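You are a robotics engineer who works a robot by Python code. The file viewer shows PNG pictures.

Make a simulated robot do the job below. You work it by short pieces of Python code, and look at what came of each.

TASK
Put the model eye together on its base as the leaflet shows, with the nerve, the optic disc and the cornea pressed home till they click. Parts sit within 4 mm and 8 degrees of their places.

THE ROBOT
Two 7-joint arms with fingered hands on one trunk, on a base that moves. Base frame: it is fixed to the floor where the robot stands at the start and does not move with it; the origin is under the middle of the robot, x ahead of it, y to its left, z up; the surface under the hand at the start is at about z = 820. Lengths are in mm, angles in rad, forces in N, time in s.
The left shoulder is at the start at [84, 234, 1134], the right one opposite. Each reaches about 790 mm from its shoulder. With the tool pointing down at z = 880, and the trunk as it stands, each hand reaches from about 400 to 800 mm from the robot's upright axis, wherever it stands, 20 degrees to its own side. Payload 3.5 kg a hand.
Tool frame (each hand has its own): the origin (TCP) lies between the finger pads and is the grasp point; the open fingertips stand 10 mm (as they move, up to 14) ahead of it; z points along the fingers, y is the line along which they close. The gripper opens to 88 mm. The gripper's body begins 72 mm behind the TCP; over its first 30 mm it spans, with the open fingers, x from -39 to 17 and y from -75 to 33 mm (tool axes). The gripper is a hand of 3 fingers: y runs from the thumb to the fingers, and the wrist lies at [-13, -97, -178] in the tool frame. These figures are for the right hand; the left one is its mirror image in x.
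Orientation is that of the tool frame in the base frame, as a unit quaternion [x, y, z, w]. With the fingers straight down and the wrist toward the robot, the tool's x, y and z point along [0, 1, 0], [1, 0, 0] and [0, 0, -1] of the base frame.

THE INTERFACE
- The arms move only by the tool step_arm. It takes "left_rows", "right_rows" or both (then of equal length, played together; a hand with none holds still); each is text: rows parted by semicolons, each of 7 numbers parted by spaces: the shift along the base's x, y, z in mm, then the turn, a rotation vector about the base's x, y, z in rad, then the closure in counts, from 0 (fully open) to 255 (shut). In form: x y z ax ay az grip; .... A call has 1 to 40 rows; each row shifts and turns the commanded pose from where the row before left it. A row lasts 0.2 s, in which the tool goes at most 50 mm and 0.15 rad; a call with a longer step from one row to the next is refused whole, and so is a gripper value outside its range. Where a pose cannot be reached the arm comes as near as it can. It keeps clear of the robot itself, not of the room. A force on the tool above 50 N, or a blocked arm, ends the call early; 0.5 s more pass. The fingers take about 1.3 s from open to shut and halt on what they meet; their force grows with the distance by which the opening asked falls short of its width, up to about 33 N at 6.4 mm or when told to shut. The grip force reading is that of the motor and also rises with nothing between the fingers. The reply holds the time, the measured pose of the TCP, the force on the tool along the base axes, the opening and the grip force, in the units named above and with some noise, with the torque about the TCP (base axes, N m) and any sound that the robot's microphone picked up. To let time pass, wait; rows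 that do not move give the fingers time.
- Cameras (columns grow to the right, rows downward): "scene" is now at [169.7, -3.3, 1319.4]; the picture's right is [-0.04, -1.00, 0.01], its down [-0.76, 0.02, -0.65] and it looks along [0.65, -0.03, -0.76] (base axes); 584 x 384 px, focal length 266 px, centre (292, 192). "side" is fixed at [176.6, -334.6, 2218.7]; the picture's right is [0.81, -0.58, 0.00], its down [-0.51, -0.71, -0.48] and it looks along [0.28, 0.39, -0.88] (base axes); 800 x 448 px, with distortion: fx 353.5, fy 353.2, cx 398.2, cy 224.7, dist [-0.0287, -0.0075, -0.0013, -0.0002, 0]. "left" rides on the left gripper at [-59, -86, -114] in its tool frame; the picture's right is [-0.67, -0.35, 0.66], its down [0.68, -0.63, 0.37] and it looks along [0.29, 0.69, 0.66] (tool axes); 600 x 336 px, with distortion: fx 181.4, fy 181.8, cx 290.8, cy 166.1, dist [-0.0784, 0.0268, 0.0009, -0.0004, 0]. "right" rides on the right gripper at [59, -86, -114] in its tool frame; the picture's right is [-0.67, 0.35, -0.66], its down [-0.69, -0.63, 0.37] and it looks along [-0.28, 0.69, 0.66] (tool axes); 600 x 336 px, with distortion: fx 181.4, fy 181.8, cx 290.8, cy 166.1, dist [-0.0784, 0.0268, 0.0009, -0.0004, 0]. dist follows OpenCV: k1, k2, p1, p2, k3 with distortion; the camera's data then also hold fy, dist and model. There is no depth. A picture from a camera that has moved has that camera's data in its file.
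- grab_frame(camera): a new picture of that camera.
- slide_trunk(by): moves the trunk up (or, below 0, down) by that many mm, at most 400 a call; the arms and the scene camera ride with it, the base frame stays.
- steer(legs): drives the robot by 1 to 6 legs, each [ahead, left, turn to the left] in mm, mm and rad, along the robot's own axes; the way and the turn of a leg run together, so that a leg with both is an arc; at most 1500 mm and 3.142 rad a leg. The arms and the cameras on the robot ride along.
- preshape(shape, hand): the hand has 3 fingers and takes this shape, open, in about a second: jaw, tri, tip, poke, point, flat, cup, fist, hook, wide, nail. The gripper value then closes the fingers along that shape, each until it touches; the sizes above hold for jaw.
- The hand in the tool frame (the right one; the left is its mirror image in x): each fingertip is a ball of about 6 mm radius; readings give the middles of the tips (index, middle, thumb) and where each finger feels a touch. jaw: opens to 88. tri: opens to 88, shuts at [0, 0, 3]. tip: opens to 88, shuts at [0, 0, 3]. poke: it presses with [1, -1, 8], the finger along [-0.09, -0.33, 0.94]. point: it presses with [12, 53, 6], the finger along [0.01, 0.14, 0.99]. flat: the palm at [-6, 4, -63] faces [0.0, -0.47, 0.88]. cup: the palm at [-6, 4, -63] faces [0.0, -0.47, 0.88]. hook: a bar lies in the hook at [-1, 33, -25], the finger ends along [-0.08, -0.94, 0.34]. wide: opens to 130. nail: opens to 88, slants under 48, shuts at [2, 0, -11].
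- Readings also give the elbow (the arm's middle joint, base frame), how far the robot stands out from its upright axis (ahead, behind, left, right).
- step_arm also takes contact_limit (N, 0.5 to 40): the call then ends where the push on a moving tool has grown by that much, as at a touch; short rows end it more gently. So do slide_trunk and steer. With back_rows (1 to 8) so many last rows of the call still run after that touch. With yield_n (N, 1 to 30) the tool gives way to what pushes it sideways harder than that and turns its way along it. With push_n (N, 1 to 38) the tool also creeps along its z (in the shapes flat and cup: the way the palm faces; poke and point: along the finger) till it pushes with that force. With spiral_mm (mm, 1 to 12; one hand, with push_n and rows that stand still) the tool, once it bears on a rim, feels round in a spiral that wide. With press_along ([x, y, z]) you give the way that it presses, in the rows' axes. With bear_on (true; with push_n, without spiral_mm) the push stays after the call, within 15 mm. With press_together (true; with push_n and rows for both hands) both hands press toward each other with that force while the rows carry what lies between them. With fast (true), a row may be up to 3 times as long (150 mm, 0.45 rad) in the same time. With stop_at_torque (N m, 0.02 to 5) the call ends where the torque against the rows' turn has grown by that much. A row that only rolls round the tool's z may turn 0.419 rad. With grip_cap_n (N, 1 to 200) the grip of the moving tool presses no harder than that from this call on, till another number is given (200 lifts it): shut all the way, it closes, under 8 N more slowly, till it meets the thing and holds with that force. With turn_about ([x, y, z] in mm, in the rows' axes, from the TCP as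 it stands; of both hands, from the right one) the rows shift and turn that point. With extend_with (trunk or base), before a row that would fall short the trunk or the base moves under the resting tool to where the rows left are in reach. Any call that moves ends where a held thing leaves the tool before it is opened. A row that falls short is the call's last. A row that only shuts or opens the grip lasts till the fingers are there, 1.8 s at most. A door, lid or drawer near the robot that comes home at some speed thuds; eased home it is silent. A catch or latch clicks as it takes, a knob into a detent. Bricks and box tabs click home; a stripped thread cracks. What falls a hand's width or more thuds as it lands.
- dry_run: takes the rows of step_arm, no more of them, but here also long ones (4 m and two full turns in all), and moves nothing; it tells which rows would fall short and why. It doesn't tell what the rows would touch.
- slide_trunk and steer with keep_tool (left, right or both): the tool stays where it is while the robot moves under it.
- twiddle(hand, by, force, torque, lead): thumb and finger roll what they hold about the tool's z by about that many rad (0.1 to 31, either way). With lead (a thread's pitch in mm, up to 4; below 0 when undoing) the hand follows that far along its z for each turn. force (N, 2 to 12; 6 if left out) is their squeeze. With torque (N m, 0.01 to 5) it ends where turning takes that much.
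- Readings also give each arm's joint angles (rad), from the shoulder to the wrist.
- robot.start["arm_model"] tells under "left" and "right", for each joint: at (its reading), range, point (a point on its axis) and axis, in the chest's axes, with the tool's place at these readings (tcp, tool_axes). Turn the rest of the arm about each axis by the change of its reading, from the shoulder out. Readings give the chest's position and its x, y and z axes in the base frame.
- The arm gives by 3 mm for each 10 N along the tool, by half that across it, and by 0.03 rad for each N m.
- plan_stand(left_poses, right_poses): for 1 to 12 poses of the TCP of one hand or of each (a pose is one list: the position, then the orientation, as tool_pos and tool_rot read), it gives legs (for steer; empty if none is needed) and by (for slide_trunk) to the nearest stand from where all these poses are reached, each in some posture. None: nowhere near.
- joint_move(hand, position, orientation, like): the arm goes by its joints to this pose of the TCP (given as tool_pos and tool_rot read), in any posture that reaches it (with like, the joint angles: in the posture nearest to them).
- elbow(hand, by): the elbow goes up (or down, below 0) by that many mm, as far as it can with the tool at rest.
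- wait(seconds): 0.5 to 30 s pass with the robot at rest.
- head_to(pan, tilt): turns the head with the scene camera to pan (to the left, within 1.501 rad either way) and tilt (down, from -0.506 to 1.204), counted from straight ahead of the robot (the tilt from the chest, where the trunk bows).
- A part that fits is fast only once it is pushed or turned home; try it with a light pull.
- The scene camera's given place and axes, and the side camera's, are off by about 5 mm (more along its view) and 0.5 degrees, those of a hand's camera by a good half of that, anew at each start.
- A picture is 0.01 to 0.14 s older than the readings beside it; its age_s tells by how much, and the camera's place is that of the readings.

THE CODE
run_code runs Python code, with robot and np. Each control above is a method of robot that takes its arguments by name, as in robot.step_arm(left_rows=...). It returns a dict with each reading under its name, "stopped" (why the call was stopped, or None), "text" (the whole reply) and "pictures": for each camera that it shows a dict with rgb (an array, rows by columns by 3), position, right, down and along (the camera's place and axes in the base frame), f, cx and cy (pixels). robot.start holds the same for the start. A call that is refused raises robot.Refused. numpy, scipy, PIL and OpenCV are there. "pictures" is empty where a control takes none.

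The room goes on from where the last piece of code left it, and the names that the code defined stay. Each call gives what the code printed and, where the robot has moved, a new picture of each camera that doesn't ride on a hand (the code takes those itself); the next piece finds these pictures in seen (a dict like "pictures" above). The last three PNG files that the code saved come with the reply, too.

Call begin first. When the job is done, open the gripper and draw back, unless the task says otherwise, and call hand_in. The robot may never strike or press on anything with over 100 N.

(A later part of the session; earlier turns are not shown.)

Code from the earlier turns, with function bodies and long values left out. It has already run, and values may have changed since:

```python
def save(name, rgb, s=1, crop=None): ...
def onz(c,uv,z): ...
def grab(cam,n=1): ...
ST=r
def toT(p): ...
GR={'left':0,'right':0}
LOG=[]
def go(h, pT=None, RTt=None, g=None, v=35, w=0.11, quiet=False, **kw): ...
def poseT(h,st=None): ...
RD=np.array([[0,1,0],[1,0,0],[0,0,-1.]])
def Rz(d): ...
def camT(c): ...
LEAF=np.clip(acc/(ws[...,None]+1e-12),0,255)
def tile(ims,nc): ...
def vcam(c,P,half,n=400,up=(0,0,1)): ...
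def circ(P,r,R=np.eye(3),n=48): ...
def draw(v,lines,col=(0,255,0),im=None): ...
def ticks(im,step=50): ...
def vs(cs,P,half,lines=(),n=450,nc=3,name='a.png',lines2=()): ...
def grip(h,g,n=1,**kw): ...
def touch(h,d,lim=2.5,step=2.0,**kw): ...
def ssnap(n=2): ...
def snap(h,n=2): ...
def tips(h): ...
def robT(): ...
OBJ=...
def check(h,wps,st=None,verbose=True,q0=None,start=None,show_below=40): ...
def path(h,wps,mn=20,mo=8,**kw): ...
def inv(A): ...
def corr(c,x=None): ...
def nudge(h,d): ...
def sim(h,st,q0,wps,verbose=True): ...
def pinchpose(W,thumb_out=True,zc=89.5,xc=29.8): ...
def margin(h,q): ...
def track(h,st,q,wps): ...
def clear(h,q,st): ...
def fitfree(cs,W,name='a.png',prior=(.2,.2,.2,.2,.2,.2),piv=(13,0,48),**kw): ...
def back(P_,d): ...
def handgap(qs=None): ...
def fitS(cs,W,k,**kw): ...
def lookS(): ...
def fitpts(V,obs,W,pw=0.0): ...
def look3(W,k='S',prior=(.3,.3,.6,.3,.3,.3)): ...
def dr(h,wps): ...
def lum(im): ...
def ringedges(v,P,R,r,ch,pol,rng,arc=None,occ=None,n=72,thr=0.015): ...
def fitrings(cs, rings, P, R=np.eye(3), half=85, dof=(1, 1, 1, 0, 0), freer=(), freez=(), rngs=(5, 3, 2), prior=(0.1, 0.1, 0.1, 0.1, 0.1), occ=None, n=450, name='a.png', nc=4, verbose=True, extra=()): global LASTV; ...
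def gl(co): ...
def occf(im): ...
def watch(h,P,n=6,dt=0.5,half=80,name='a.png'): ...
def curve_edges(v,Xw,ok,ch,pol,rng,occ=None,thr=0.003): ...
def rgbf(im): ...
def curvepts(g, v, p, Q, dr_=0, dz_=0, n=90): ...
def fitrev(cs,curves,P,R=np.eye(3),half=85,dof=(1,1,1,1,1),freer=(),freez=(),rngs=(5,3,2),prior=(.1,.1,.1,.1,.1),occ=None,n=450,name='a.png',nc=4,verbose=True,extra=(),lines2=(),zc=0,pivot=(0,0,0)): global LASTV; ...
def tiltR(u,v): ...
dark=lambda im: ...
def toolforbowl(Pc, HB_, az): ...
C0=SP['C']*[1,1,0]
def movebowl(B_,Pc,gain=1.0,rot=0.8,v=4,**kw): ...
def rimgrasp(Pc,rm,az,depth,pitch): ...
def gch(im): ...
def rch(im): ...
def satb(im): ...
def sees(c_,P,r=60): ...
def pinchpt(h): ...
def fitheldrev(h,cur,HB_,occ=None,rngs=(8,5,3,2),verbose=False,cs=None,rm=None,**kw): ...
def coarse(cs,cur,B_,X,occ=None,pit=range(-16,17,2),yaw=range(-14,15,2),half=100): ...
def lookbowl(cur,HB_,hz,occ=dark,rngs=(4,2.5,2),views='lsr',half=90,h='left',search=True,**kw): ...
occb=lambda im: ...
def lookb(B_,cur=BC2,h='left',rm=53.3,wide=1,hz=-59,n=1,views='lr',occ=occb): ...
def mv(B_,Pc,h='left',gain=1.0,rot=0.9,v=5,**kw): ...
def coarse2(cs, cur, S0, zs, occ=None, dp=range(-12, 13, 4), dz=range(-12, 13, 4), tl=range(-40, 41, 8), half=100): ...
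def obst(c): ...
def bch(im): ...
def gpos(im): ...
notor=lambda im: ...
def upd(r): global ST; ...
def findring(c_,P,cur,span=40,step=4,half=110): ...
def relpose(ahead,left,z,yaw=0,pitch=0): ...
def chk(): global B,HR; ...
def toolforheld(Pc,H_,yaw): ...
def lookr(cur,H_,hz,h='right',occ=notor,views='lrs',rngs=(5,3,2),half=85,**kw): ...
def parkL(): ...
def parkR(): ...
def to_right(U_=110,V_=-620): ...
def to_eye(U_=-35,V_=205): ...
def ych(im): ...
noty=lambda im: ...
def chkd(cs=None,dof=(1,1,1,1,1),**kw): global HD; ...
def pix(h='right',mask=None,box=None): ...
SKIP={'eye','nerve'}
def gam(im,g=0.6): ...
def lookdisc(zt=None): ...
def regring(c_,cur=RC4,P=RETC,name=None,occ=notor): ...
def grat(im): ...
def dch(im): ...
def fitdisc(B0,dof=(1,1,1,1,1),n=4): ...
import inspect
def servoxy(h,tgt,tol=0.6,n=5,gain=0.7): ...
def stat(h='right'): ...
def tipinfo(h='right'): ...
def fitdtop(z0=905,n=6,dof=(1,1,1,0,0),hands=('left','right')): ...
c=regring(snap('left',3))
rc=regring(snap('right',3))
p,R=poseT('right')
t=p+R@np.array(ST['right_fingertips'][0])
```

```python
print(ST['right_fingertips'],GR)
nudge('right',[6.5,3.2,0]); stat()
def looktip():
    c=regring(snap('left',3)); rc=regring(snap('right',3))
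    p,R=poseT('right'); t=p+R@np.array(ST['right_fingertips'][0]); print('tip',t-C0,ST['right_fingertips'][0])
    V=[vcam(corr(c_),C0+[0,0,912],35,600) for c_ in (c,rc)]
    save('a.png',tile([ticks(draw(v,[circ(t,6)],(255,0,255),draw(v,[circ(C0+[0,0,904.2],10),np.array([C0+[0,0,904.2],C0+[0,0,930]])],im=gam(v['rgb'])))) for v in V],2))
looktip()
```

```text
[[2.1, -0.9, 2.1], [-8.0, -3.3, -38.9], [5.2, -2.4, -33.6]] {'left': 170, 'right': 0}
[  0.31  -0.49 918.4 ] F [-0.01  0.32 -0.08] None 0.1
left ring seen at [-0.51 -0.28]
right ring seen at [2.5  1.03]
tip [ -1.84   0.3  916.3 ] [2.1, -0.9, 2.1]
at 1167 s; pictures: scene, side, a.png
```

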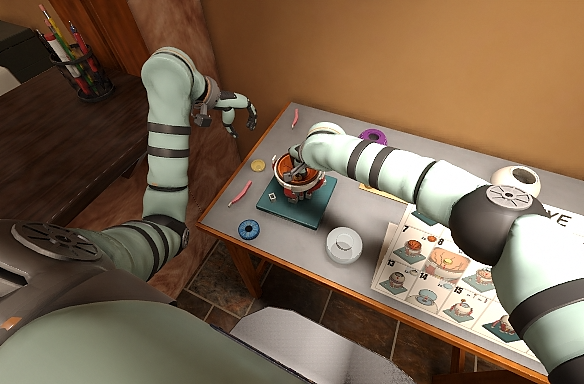

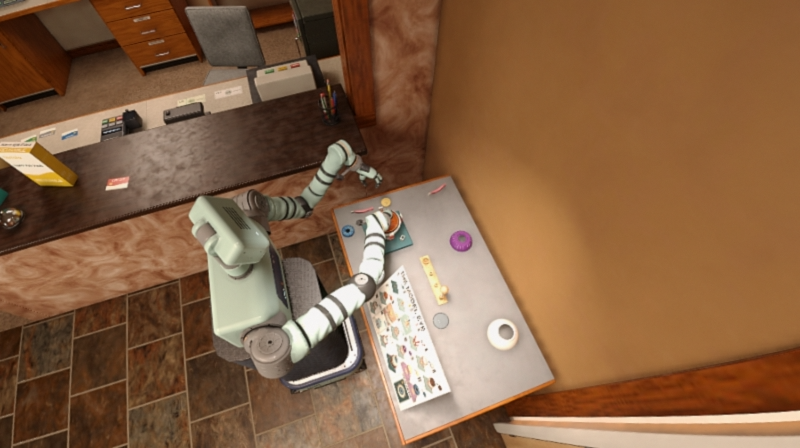

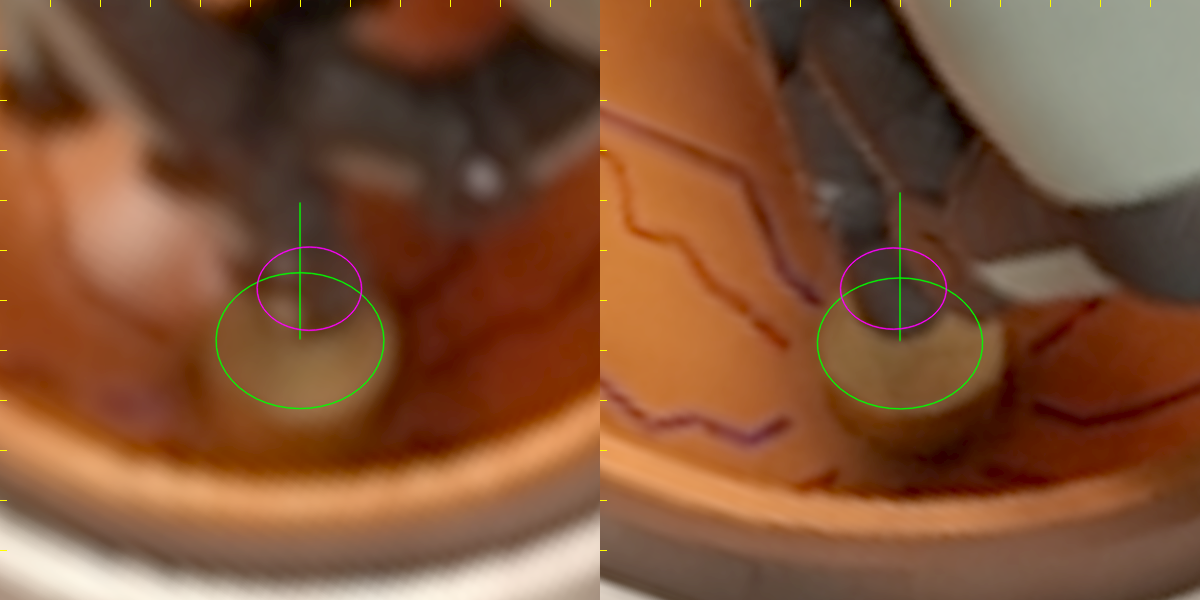

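```python
nudge('right',[3,-0.3,0]); stat()
r=touch('right',[0,0,-10],lim=3,step=1.0); print(r['stopped']); stat()
looktip()
```

```text
[  5.06  -0.34 919.4 ] F [ 0.21  0.05 -0.07] None 0.1
right T [459.28 418.29 913.2 ] F [ 0.36 -0.52  1.5 ] open 0.1 gf 0.0 elb [ 269.   98. 1180.] STOP stopped in row 10 (right hand): the force on the tool changed by as much as was asked; the commanded pose now lies on the row's line, as far along as  ['right_touch: [[3.8, 2.6, 9.3], -, -]']
stopped in row 10 (right hand): the force on the tool changed by as much as was asked; the commanded pose now lies on the row's line, as far along as the tool got
[  3.61   0.69 913.2 ] F [ 0.36 -0.52  1.5 ] [[3.8, 2.6, 9.3], None, None] 0.1
left ring seen at [-0.38 -0.01]
right ring seen at [2.03 2.63]
tip [  3.14   2.23 911.4 ] [1.4, 0.8, 1.8]
at 1170 s; pictures: scene, side, a.png
```

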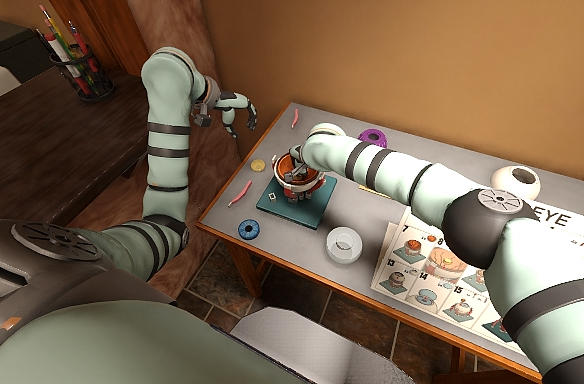

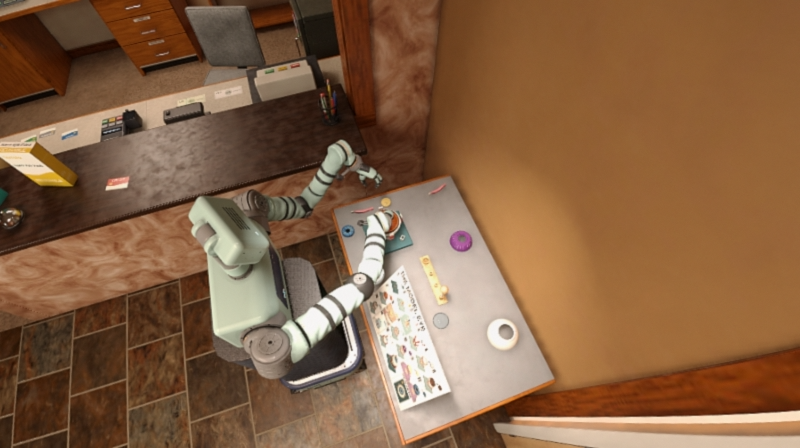

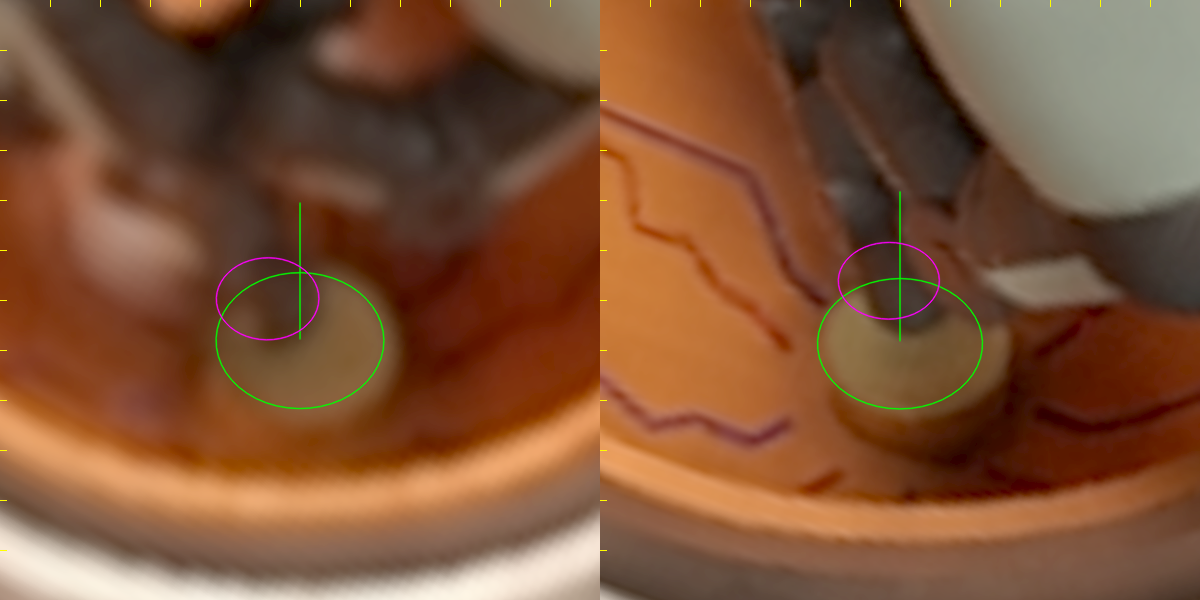

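```python
n0=len(LOG)
for i in range(16):
    r=nudge('right',[-0.3 if i<3 else 0,0,-1.0]); F=toT(ST['right_mean force'])
    print(poseT('right')[0]-C0,F,ST['right_fingertips'][0],ST.get('right_touch'))
    if any('heard' in l for l in LOG[n0:]) or F[2]>22 or r['stopped']: break
looktip()
```

```text
[  3.68   0.81 913.  ] [ 0.16 -0.17  4.49] [1.4, 0.8, 1.8] [[4.6, 3.5, 9.2], None, None]
[  3.45   0.54 913.1 ] [-0.25  0.27  7.16] [2.2, 0.8, 3.4] [[4.4, 2.6, 9.1], None, None]
[  3.45   0.54 913.1 ] [-0.21  0.02  7.28] [2.2, 0.8, 3.4] [[4.0, 2.9, 8.8], None, None]
HEARD snap at 1173.2
[  4.82   0.11 913.4 ] [ 1.36 -0.17  9.84] [1.6, 0.9, 2.9] [[4.2, 3.8, 9.3], None, None]
left ring seen at [0.08 0.16]
right ring seen at [3.26 2.64]
tip [  4.28   1.87 910.51] [1.6, 0.9, 2.9]
at 1173 s; pictures: scene, side, a.png
```

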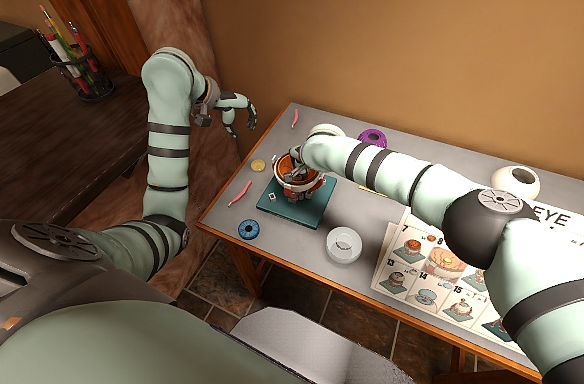

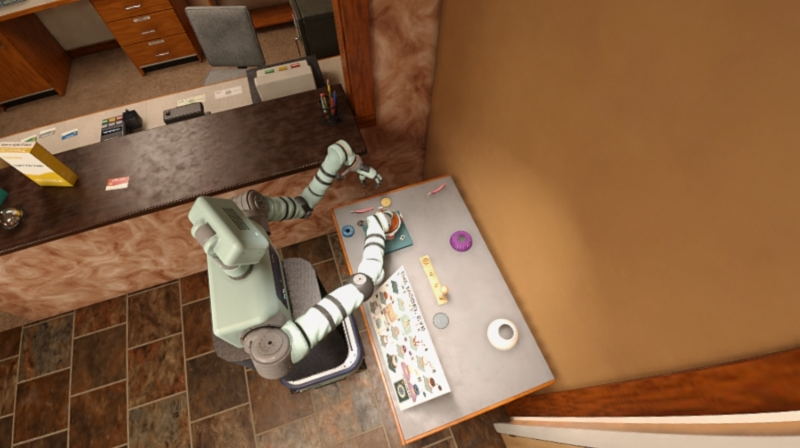

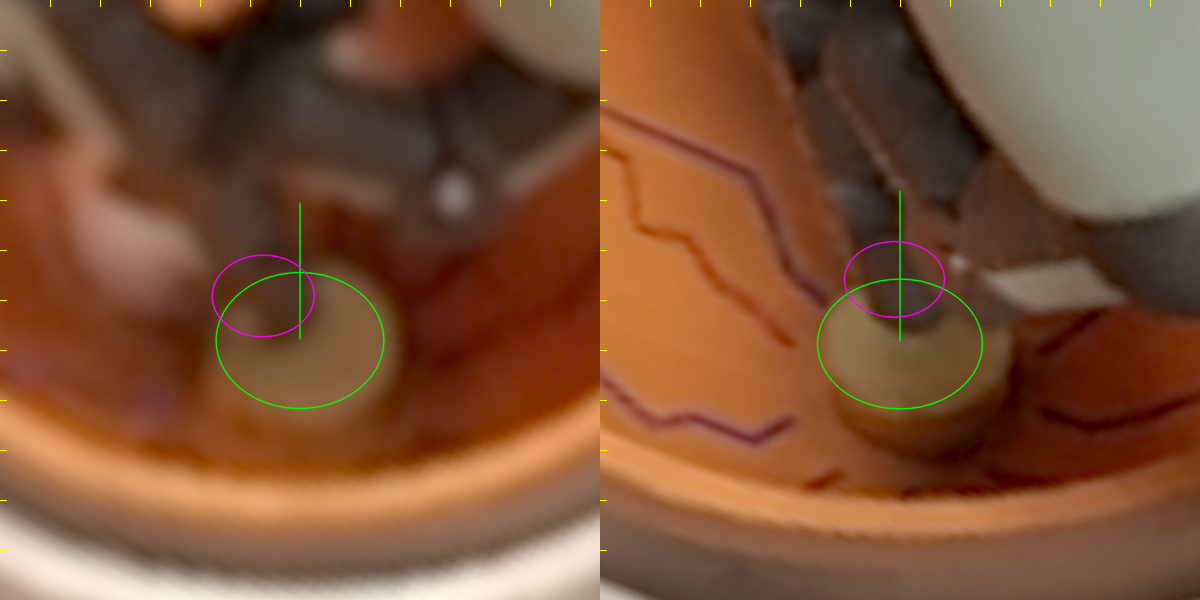

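```python
go('right',C0+[3,0,925],v=4,quiet=True); go('right',C0+[0,0,1000],v=15,quiet=True); stat()
upd(robot.preshape(shape='jaw',hand='right')); GR['right']=0
upd(robot.wait(seconds=0.5))
Bd,cs=fitdtop()
print(type(LEAF),getattr(LEAF,'shape',None))
save('b.png',LEAF)
```

```text
[  1.4  -1.  999.2] F [-0.45  0.81  0.4 ] None 0.1
left ring seen at [-0.46  1.07]
right ring seen at [1.46 1.03]
fit [456.42 416.75 902.87] axis deg [0. 0.] r [np.float64(11.2)] z [np.float64(0.0)] med px 0.16 n [90, 90]
disc top [  0.75  -0.85 902.87]
<class 'numpy.ndarray'> (1050, 1417, 3)
at 1178 s; pictures: scene, side, a.png, b.png
```

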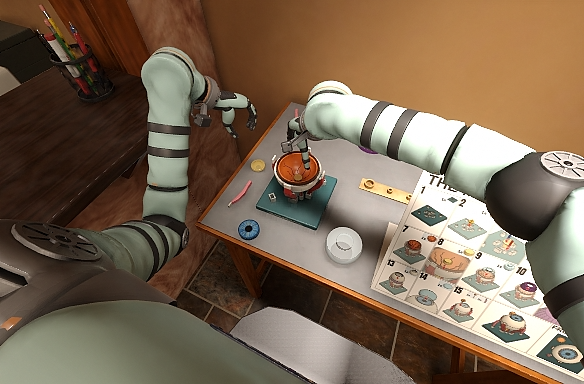

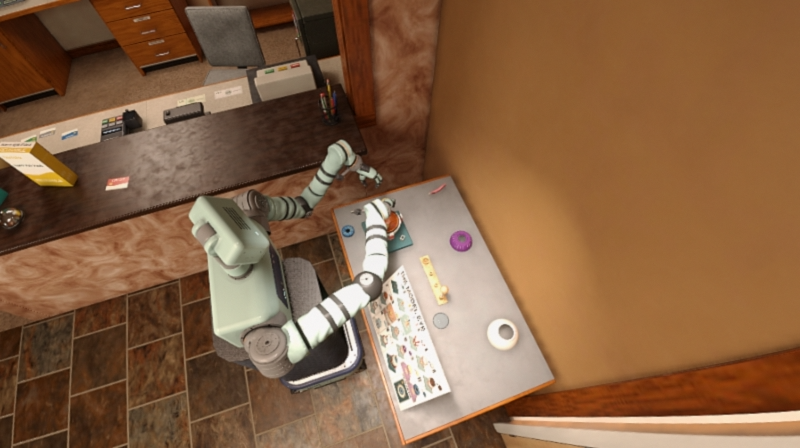

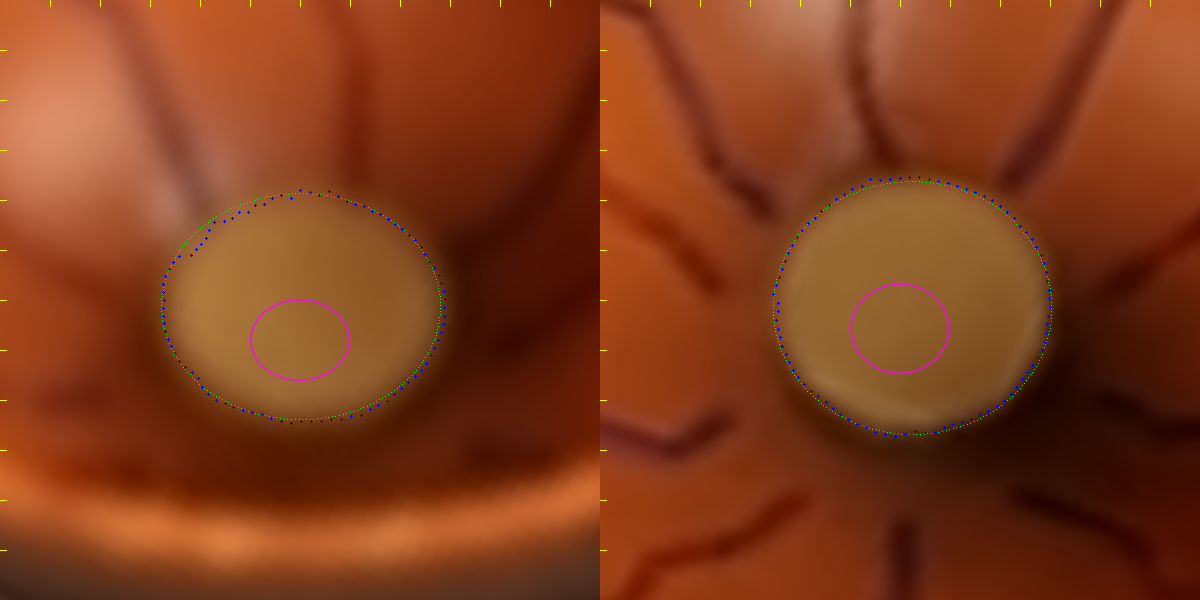

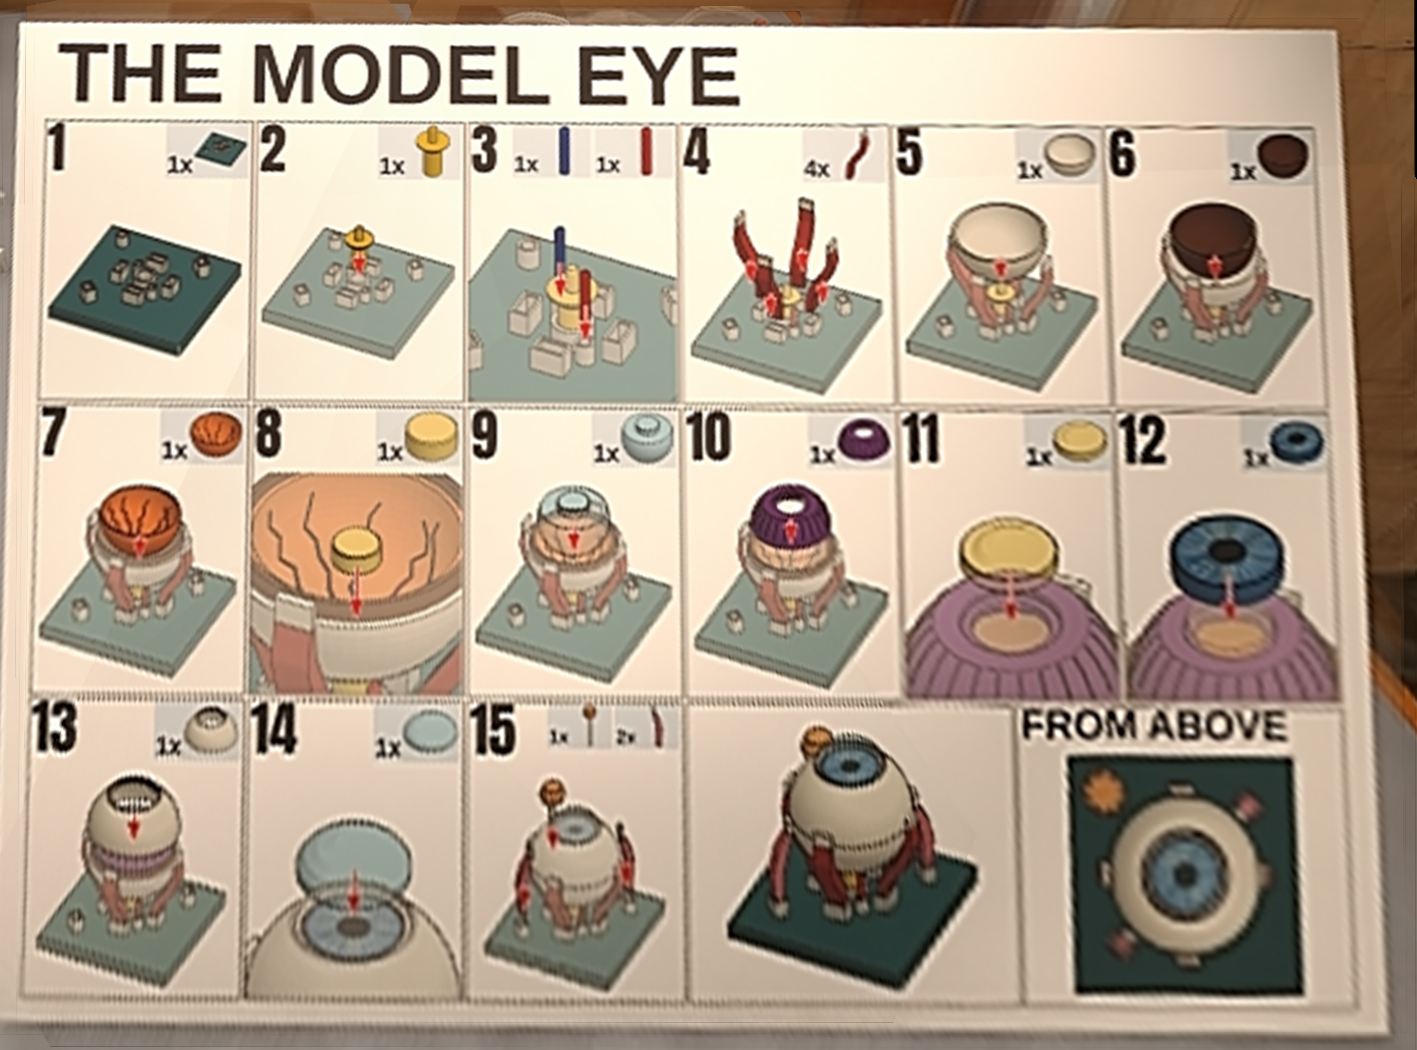

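```python
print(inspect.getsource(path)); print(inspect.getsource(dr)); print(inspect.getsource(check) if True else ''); print(OBJ)
cs=[snap('left',3),snap('right',3),ssnap(3),camT(grab('side',3))]
V=vs(cs,np.array([340,255,850.]),80,lines=[circ(np.array([340,255,820.]),45)],n=500,nc=4)
```

```text
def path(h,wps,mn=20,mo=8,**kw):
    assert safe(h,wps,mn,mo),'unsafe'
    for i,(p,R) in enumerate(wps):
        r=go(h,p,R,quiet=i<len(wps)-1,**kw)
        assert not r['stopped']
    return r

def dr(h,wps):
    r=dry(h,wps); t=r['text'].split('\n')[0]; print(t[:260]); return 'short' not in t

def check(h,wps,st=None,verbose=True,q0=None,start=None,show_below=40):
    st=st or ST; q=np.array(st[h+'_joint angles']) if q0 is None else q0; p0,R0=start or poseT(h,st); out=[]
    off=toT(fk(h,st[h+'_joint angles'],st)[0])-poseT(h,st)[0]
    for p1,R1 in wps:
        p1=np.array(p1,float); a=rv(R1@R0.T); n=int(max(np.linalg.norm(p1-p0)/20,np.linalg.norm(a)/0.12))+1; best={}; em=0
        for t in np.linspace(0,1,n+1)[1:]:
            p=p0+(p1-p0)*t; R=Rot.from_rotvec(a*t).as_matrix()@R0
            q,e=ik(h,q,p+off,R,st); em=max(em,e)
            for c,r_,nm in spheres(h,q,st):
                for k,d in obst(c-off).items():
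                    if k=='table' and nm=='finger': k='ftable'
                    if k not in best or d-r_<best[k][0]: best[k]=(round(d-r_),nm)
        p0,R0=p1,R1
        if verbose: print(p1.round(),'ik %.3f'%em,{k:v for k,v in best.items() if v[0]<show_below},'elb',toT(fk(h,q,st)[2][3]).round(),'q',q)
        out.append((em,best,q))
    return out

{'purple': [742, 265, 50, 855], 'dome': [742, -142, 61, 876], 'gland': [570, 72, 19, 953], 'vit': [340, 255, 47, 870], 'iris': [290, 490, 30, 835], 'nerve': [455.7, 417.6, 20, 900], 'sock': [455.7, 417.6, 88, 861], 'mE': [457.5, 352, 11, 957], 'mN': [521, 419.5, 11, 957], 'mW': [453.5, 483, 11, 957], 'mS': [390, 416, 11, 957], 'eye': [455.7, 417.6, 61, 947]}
at 1178 s; pictures: a.png
```

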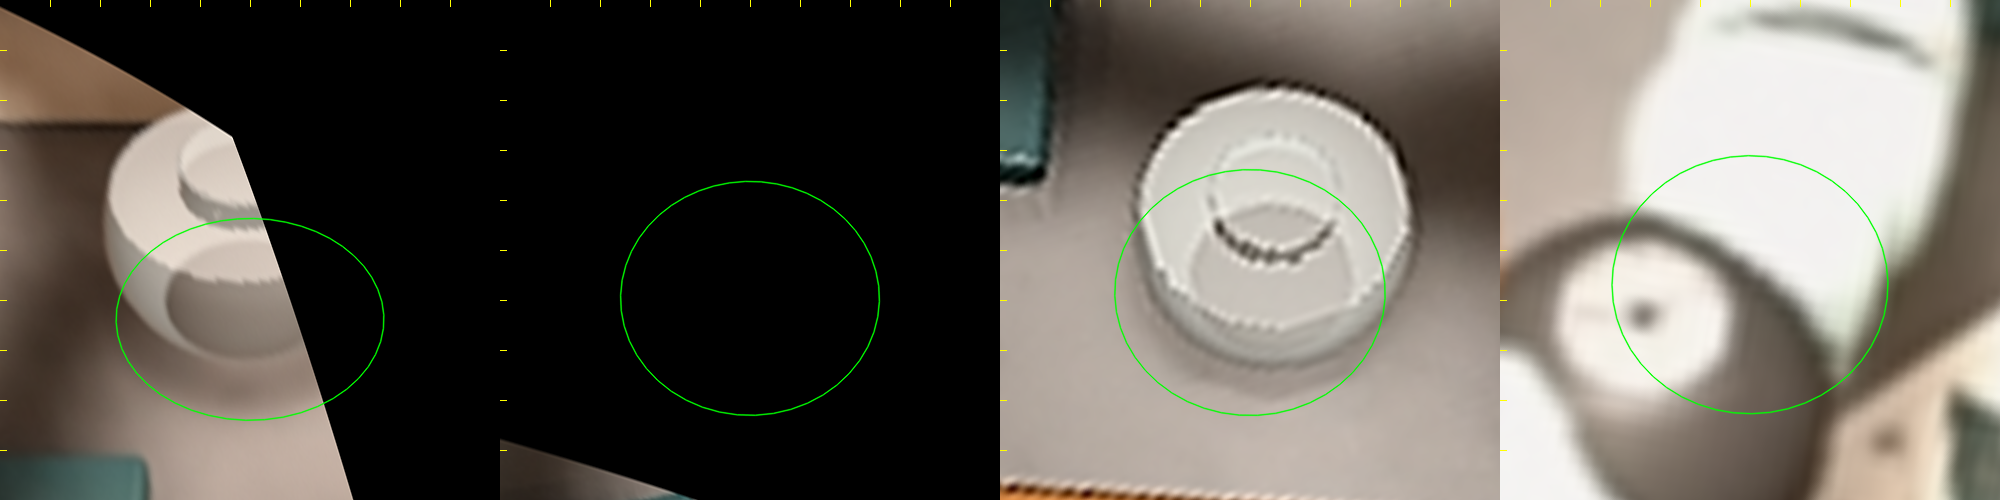

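```python
print(robT(), ST['chest position'], ST['right_joint angles'])
SKIP.clear(); SKIP.update({'nerve'})
for yaw in (46.6,60,75,90):
    Rv=Rz(yaw)@RD
    print(yaw); w=[(np.array([350,250,1000.]),Rv),(np.array([350,250,930.]),Rv),(np.array([350,250,875.]),Rv)]
    dr('right',w); check('right',w)
```

```text
[-33.92 204.86  -1.08] [14.3, 211.0, 1249.1] [1.587, 0.017, -1.421, 1.012, 1.431, -0.983, 0.901]
46.6
every row is in reach
[ 350.  250. 1000.] ik 0.000 {'mE': (33, 'finger')} elb [ 299. -108. 1251.] q [ 1.49  0.63 -1.52  2.04  1.14 -1.16  1.45]
[350. 250. 930.] ik 0.000 {} elb [ 293. -103. 1197.] q [ 1.34  0.56 -1.58  1.94  0.94 -1.1   1.44]
[350. 250. 875.] ik 0.000 {'leaflet': (28, 'flange'), 'vit': (-5, 'finger')} elb [ 283.  -98. 1158.] q [ 1.22  0.5  -1.62  1.83  0.8  -1.02  1.41]
60
every row is in reach
[ 350.  250. 1000.] ik 0.000 {'mE': (34, 'finger')} elb [ 295. -120. 1246.] q [ 1.46  0.66 -1.49  2.    1.24 -0.99  1.05]
[350. 250. 930.] ik 0.000 {'leaflet': (38, 'flange')} elb [ 289. -115. 1193.] q [ 1.31  0.59 -1.54  1.9   1.05 -0.92  1.03]
[350. 250. 875.] ik 0.000 {'leaflet': (16, 'flange'), 'vit': (-5, 'finger')} elb [ 278. -109. 1154.] q [ 1.19  0.54 -1.57  1.79  0.92 -0.85  0.98]
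75
every row is in reach
[ 350.  250. 1000.] ik 0.000 {'mE': (37, 'finger')} elb [ 293. -125. 1240.] q [ 1.43  0.67 -1.45  1.92  1.48 -0.88  0.54]
[350. 250. 930.] ik 0.000 {'leaflet': (25, 'flange')} elb [ 287. -119. 1190.] q [ 1.29  0.6  -1.5   1.82  1.31 -0.8   0.5 ]
[350. 250. 875.] ik 0.000 {'leaflet': (4, 'flange'), 'vit': (-5, 'finger')} elb [ 277. -111. 1153.] q [ 1.19  0.54 -1.53  1.71  1.21 -0.73  0.43]
90
every row is in reach
[ 350.  250. 1000.] ik 0.000 {} elb [ 292. -123. 1223.] q [ 1.37  0.65 -1.37  1.82  1.78 -0.93  0.05]
[350. 250. 930.] ik 0.000 {'leaflet': (12, 'wrist')} elb [ 284. -116. 1177.] q [ 1.24  0.58 -1.42  1.72  1.65 -0.86 -0.04]
[350. 250. 875.] ik 0.000 {'leaflet': (-14, 'wrist'), 'vit': (-5, 'finger')} elb [ 274. -107. 1142.] q [ 1.14  0.52 -1.45  1.61  1.59 -0.79 -0.14]
at 1178 s; pictures: scene, side
```

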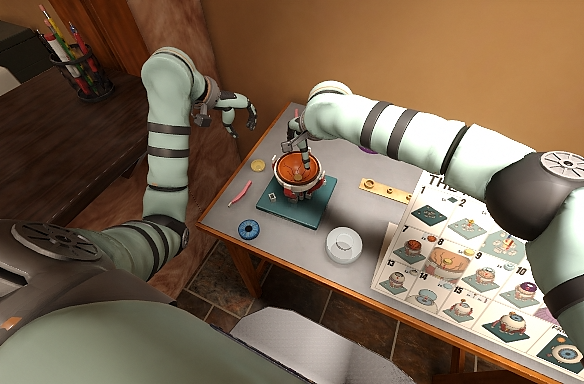

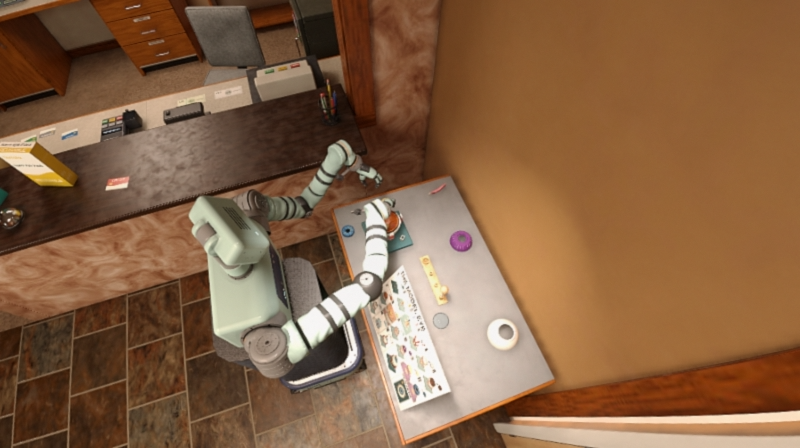

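```python
Rv=Rz(42)@RD
path('right',[(np.array([350,250,1000.]),Rv),(np.array([348,250,935.]),Rv)],v=30)
OBSL=poseT('left')
wl=[(np.array([400,500,1030.]),Rz(-50)@RD)]
dr('left',wl); check('left',wl)
```

```text
right T [347.26 251.37 935.7 ] F [ 0.55 -0.46  0.1 ] open 81.9 gf 0.0 elb [ 295.  -94. 1203.]  
every row is in reach
[ 400.  500. 1030.] ik 0.000 {} elb [ 135.  582. 1015.] q [ 0.4   0.49  0.3   1.98  1.93 -2.42  0.4 ]
at 1182 s; pictures: scene, side
```

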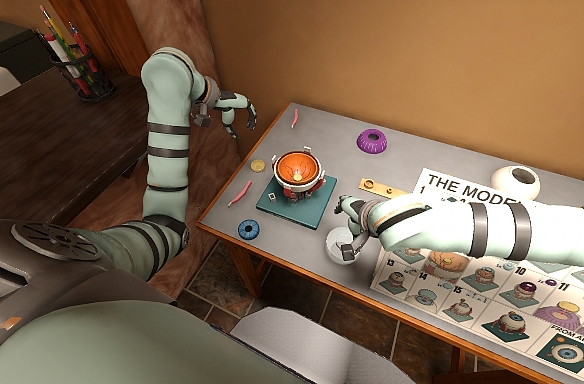

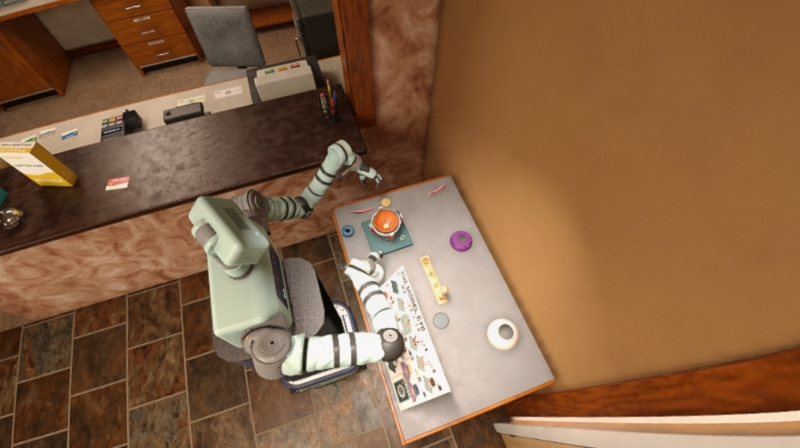

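```python
path('left',wl,v=25); print(handgap())
upd(robot.wait(seconds=0.5))
VV=[snap('left',4),snap('right',4)]
V=vs(VV,np.array([340,248,850.]),70,n=700,nc=2)
```

```text
left T [ 400.07  499.06 1032.6 ] F [ 0.6   0.07 -0.2 ] open 27.8 gf 0.1 elb [ 133.  587. 1016.]  
(np.float64(188.4283526614888), 'finger', 'finger')
at 1184 s; pictures: scene, side, a.png
```

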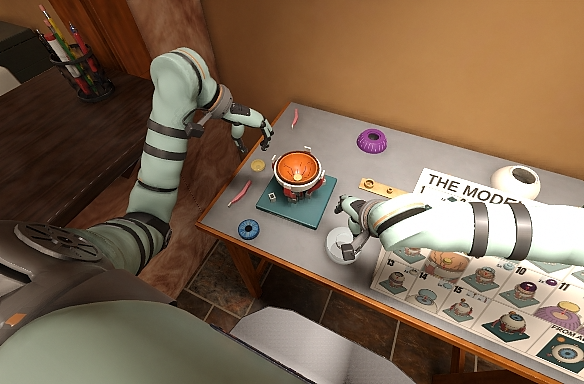

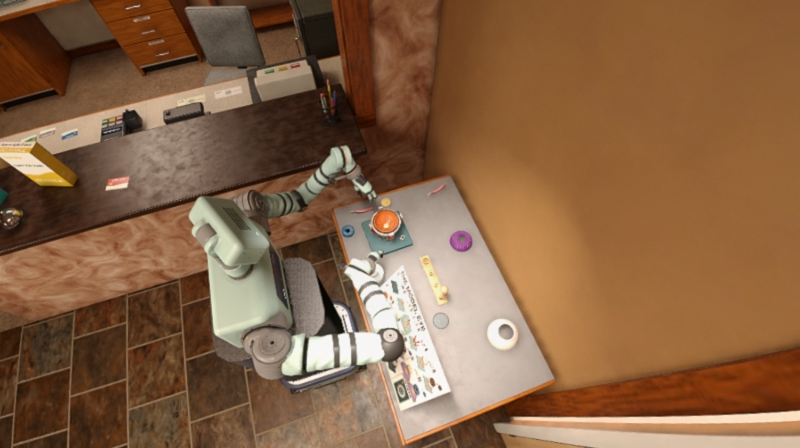

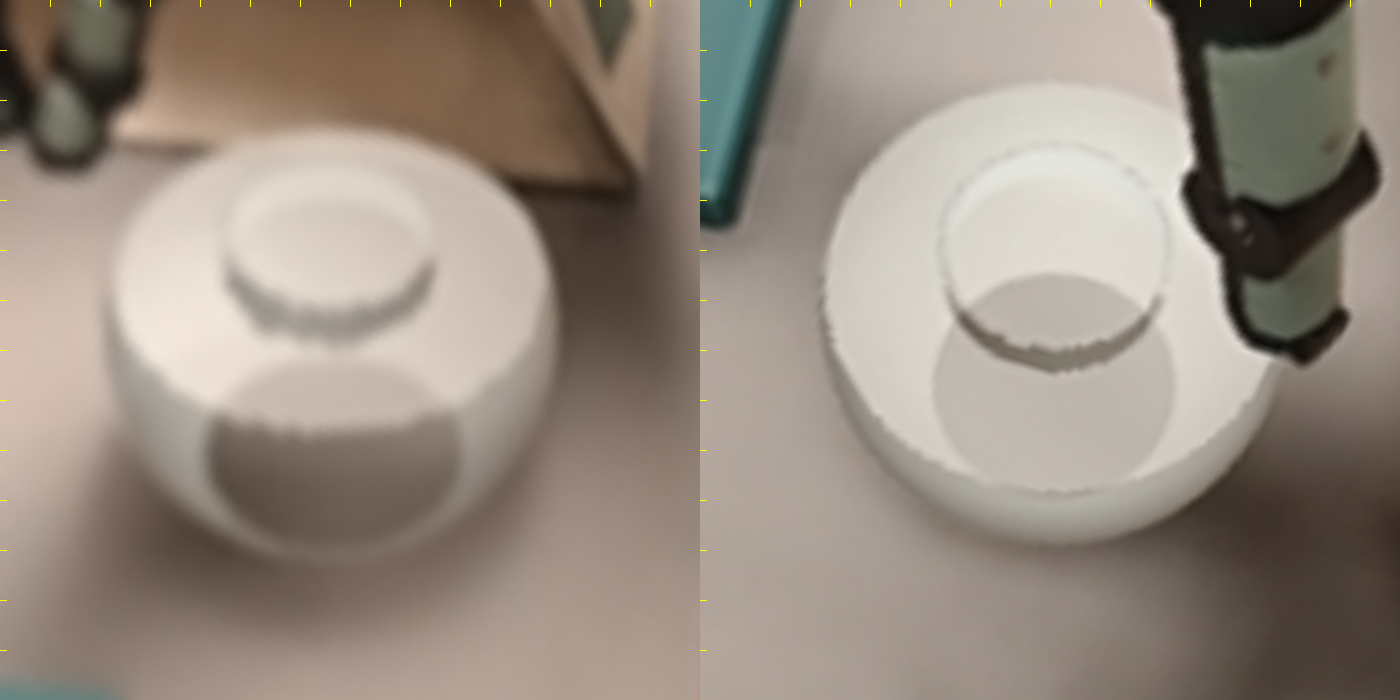

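```python
from scipy.optimize import least_squares
def fitcircs(V,pts,c0,rz0,fixz={},shift=True):
    names=list(pts)
    def f(x):
        out=[]
        for i,k in enumerate(names):
            r_,z_=x[2+2*i],x[3+2*i]
            for j,L in enumerate(pts[k]):
                for px in L:
                    P=onz(V[j],px,z_); out.append(np.hypot(P[0]-x[0],P[1]-x[1])-r_)
            out.append(0.02*(z_-rz0[k][1]) if k not in fixz else 5*(z_-fixz[k]))
        return out
    x0=list(c0)+[v for k in names for v in rz0[k]]
    s=least_squares(f,x0); print('centre',s.x[:2],{k:s.x[2+2*i:4+2*i].round(1) for i,k in enumerate(names)},'rms %.2f'%np.sqrt(np.mean(s.fun**2))); return s.x
pts={'foot':[[(205,455),(462,450),(333,357),(333,546)],[(233,383),(474,385),(353,273)]],
'rim':[[(115,295),(553,285),(333,130),(333,433)],[(124,295),(355,83),(355,493)]],
'ktop':[[(224,240),(434,236),(328,163),(328,308)],[(240,245),(470,245),(355,143),(355,350)]],
'kbase':[[(328,341),(328,198)],[(355,371),(355,177)]]}
x=fitcircs(V,pts,(342,248),{'foot':(26,820),'rim':(44,860),'ktop':(21,870),'kbase':(21,860)})
```

```text
centre [344.72 248.56] {'foot': array([ 27.1, 820.2]), 'rim': array([ 41.7, 872.6]), 'ktop': array([ 20.1, 882.7]), 'kbase': array([ 19.8, 873.3])} rms 0.99
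at 1184 s; pictures: none, as the robot has not moved
```

```python
VIT=np.array([344.7,248.6,0])
OBJ['vit']=[344.7,248.6,46,873]
pt=VIT-Rv@np.array([-1.5,0.5,0])
go('right',pt+[0,0,900],Rv,g=80,v=10,quiet=True); stat()
upd(robot.wait(seconds=0.5))
cs=[snap('left',3),snap('right',3)]
print(np.array(tips('right'))-VIT)
V=vs(cs,VIT+[0,0,875],55,lines=[circ(VIT+[0,0,882.7],20),circ(VIT+[0,0,873],20),circ(VIT+[0,0,872.6],41.7)],lines2=[circ(t,6) for t in tips('right')],n=700,nc=2)
```

```text
[-112.18 -168.69  900.9 ] F [ 0.52 -0.37  0.6 ] None 58.9
[[ 22.3   27.72 897.61]
 [ 32.09  18.09 897.63]
 [-29.28 -24.71 898.92]]
at 1187 s; pictures: scene, side, a.png
```

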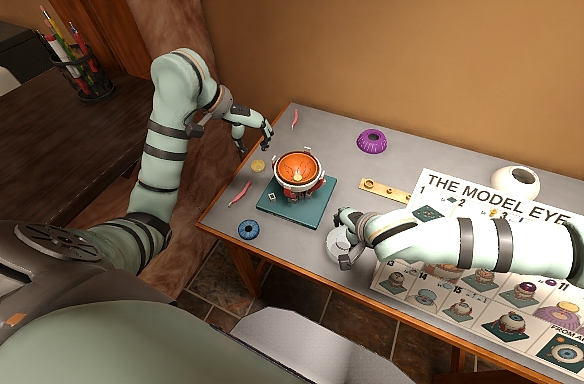

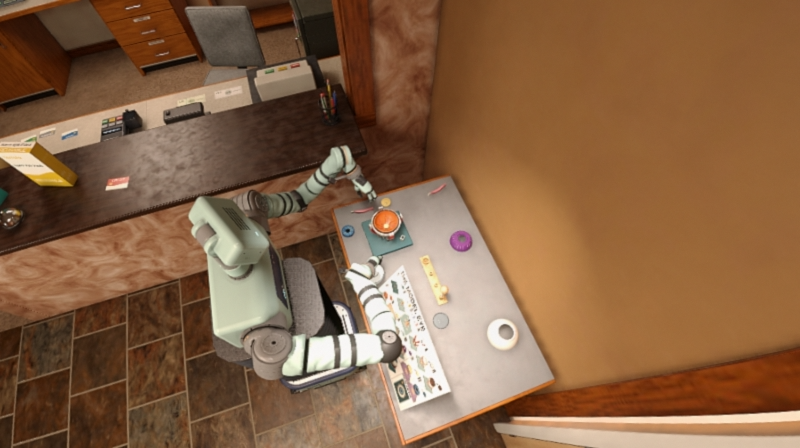

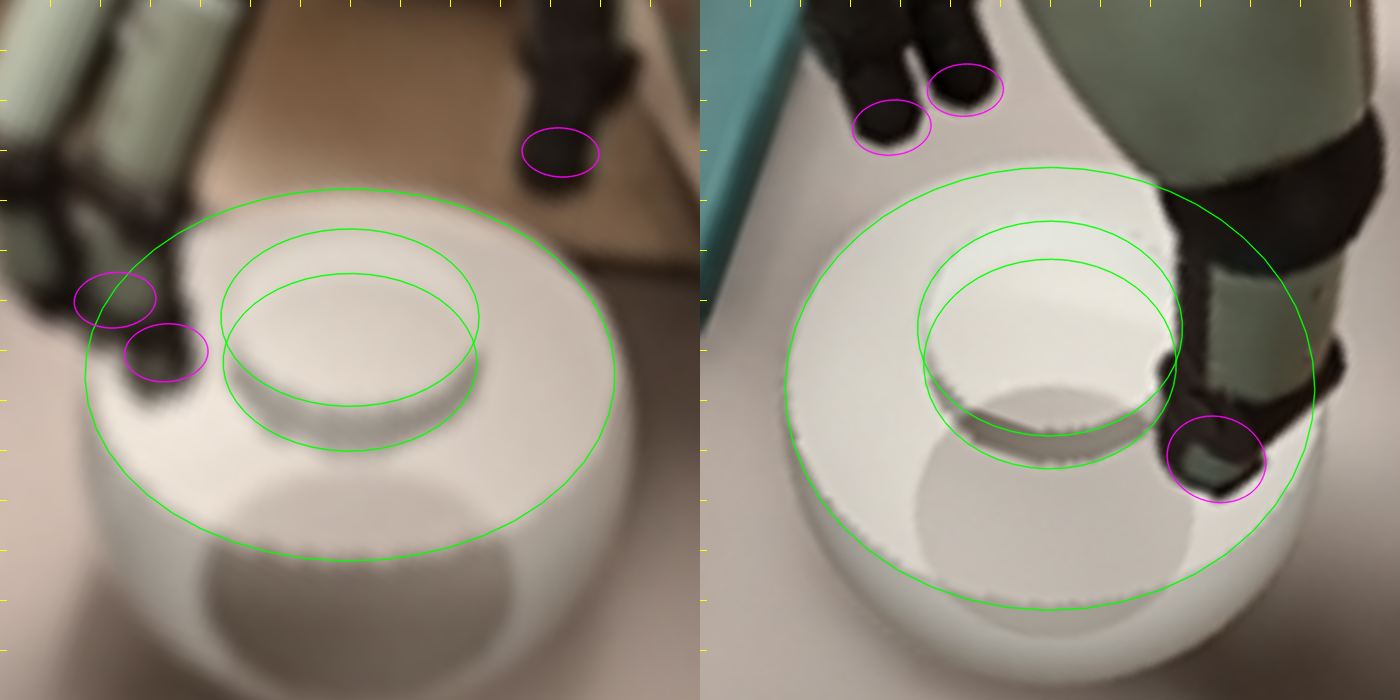

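```python
go('right',pt+[0.8,0,889],Rv,g=110,v=5,quiet=True); stat()
r=touch('right',[0,0,-8],lim=1.5,step=1.0); stat(); print(np.array(tips('right'))-VIT)
```

```text
[-110.64 -168.24  888.6 ] F [-0.32  0.01 -0.2 ] None 49.6
right T [343.35 250.12 882.6 ] F [-0.58 -0.17  0.7 ] open 49.5 gf 0.0 elb [ 287.  -94. 1163.] STOP stopped in row 8 (right hand): the force on the tool changed by as much as was asked; the commanded pose now lies on the row's line, as far along as t ['right_touch: [-, [-8.2, 31.1, 9.8], -]']
[-112.32 -167.49  882.6 ] F [-0.58 -0.17  0.7 ] [None, [-8.2, 31.1, 9.8], None] 49.5
[[ 18.49  25.95 879.93]
 [ 27.62  16.   879.9 ]
 [-24.04 -19.   880.38]]
at 1190 s; pictures: scene, side
```

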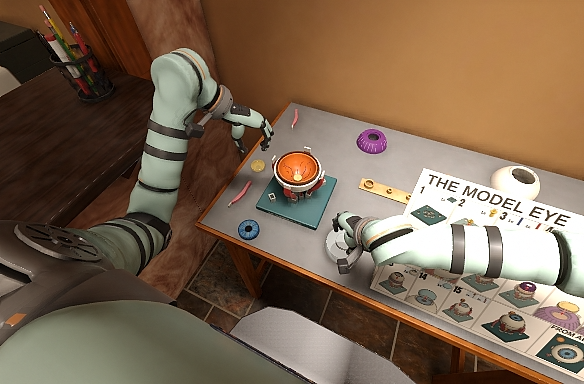

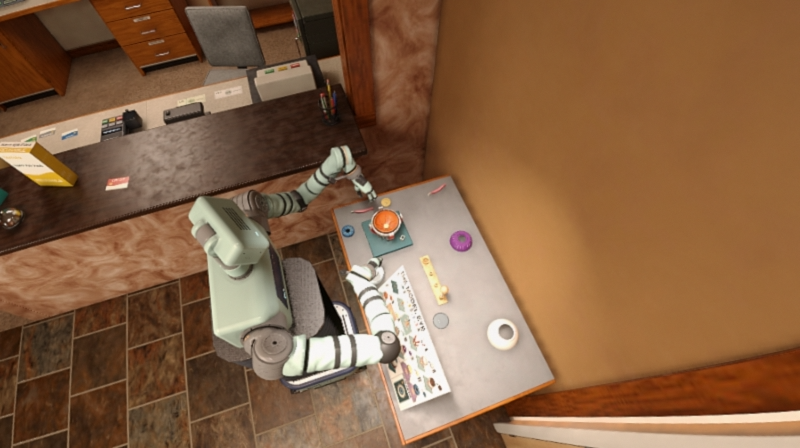

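```python
nudge('right',[0,0,0.5])
grip('right',200,1,grip_cap_n=7); grip('right',200,3); stat(); print(ST['right_finger_force'],ST['right_fingertips'])
go('right',poseT('right')[0]+[0,0,12],v=3,quiet=True); upd(robot.wait(seconds=1.0)); stat(); print(ST['right_finger_force'],ST['right_fingertips'])
cs=[snap('left',3),snap('right',3)]
dz=poseT('right')[0][2]-883
V=vs(cs,VIT+[0,0,865+dz],65,lines=[circ(VIT+[0,0,882.7+dz],20),circ(VIT+[0,0,820+dz],27),circ(VIT+[0,0,872.6+dz],41.7)],lines2=[circ(t,6) for t in tips('right')],n=700,nc=2)
```

```text
[-111.9  -167.88  883.  ] F [ 0.04 -0.05 -0.24] [[4.4, 18.6, 4.4], [-8.6, 18.5, 3.0], [1.0, -19.6, 2.6]] 33.7
6.6 [[4.3, 23.6, 4.5], [-9.9, 22.0, 3.0], [0.2, -24.2, 1.7]]
[-109.88 -168.02  893.8 ] F [-0.04 -0.25 -1.15] [[5.1, 19.0, 4.5], [-8.1, 17.8, 2.9], [0.5, -20.8, 2.2]] 33.7
6.8 [[4.3, 23.6, 4.5], [-9.9, 22.0, 3.0], [0.2, -24.2, 1.7]]
at 1196 s; pictures: scene, side, a.png
```

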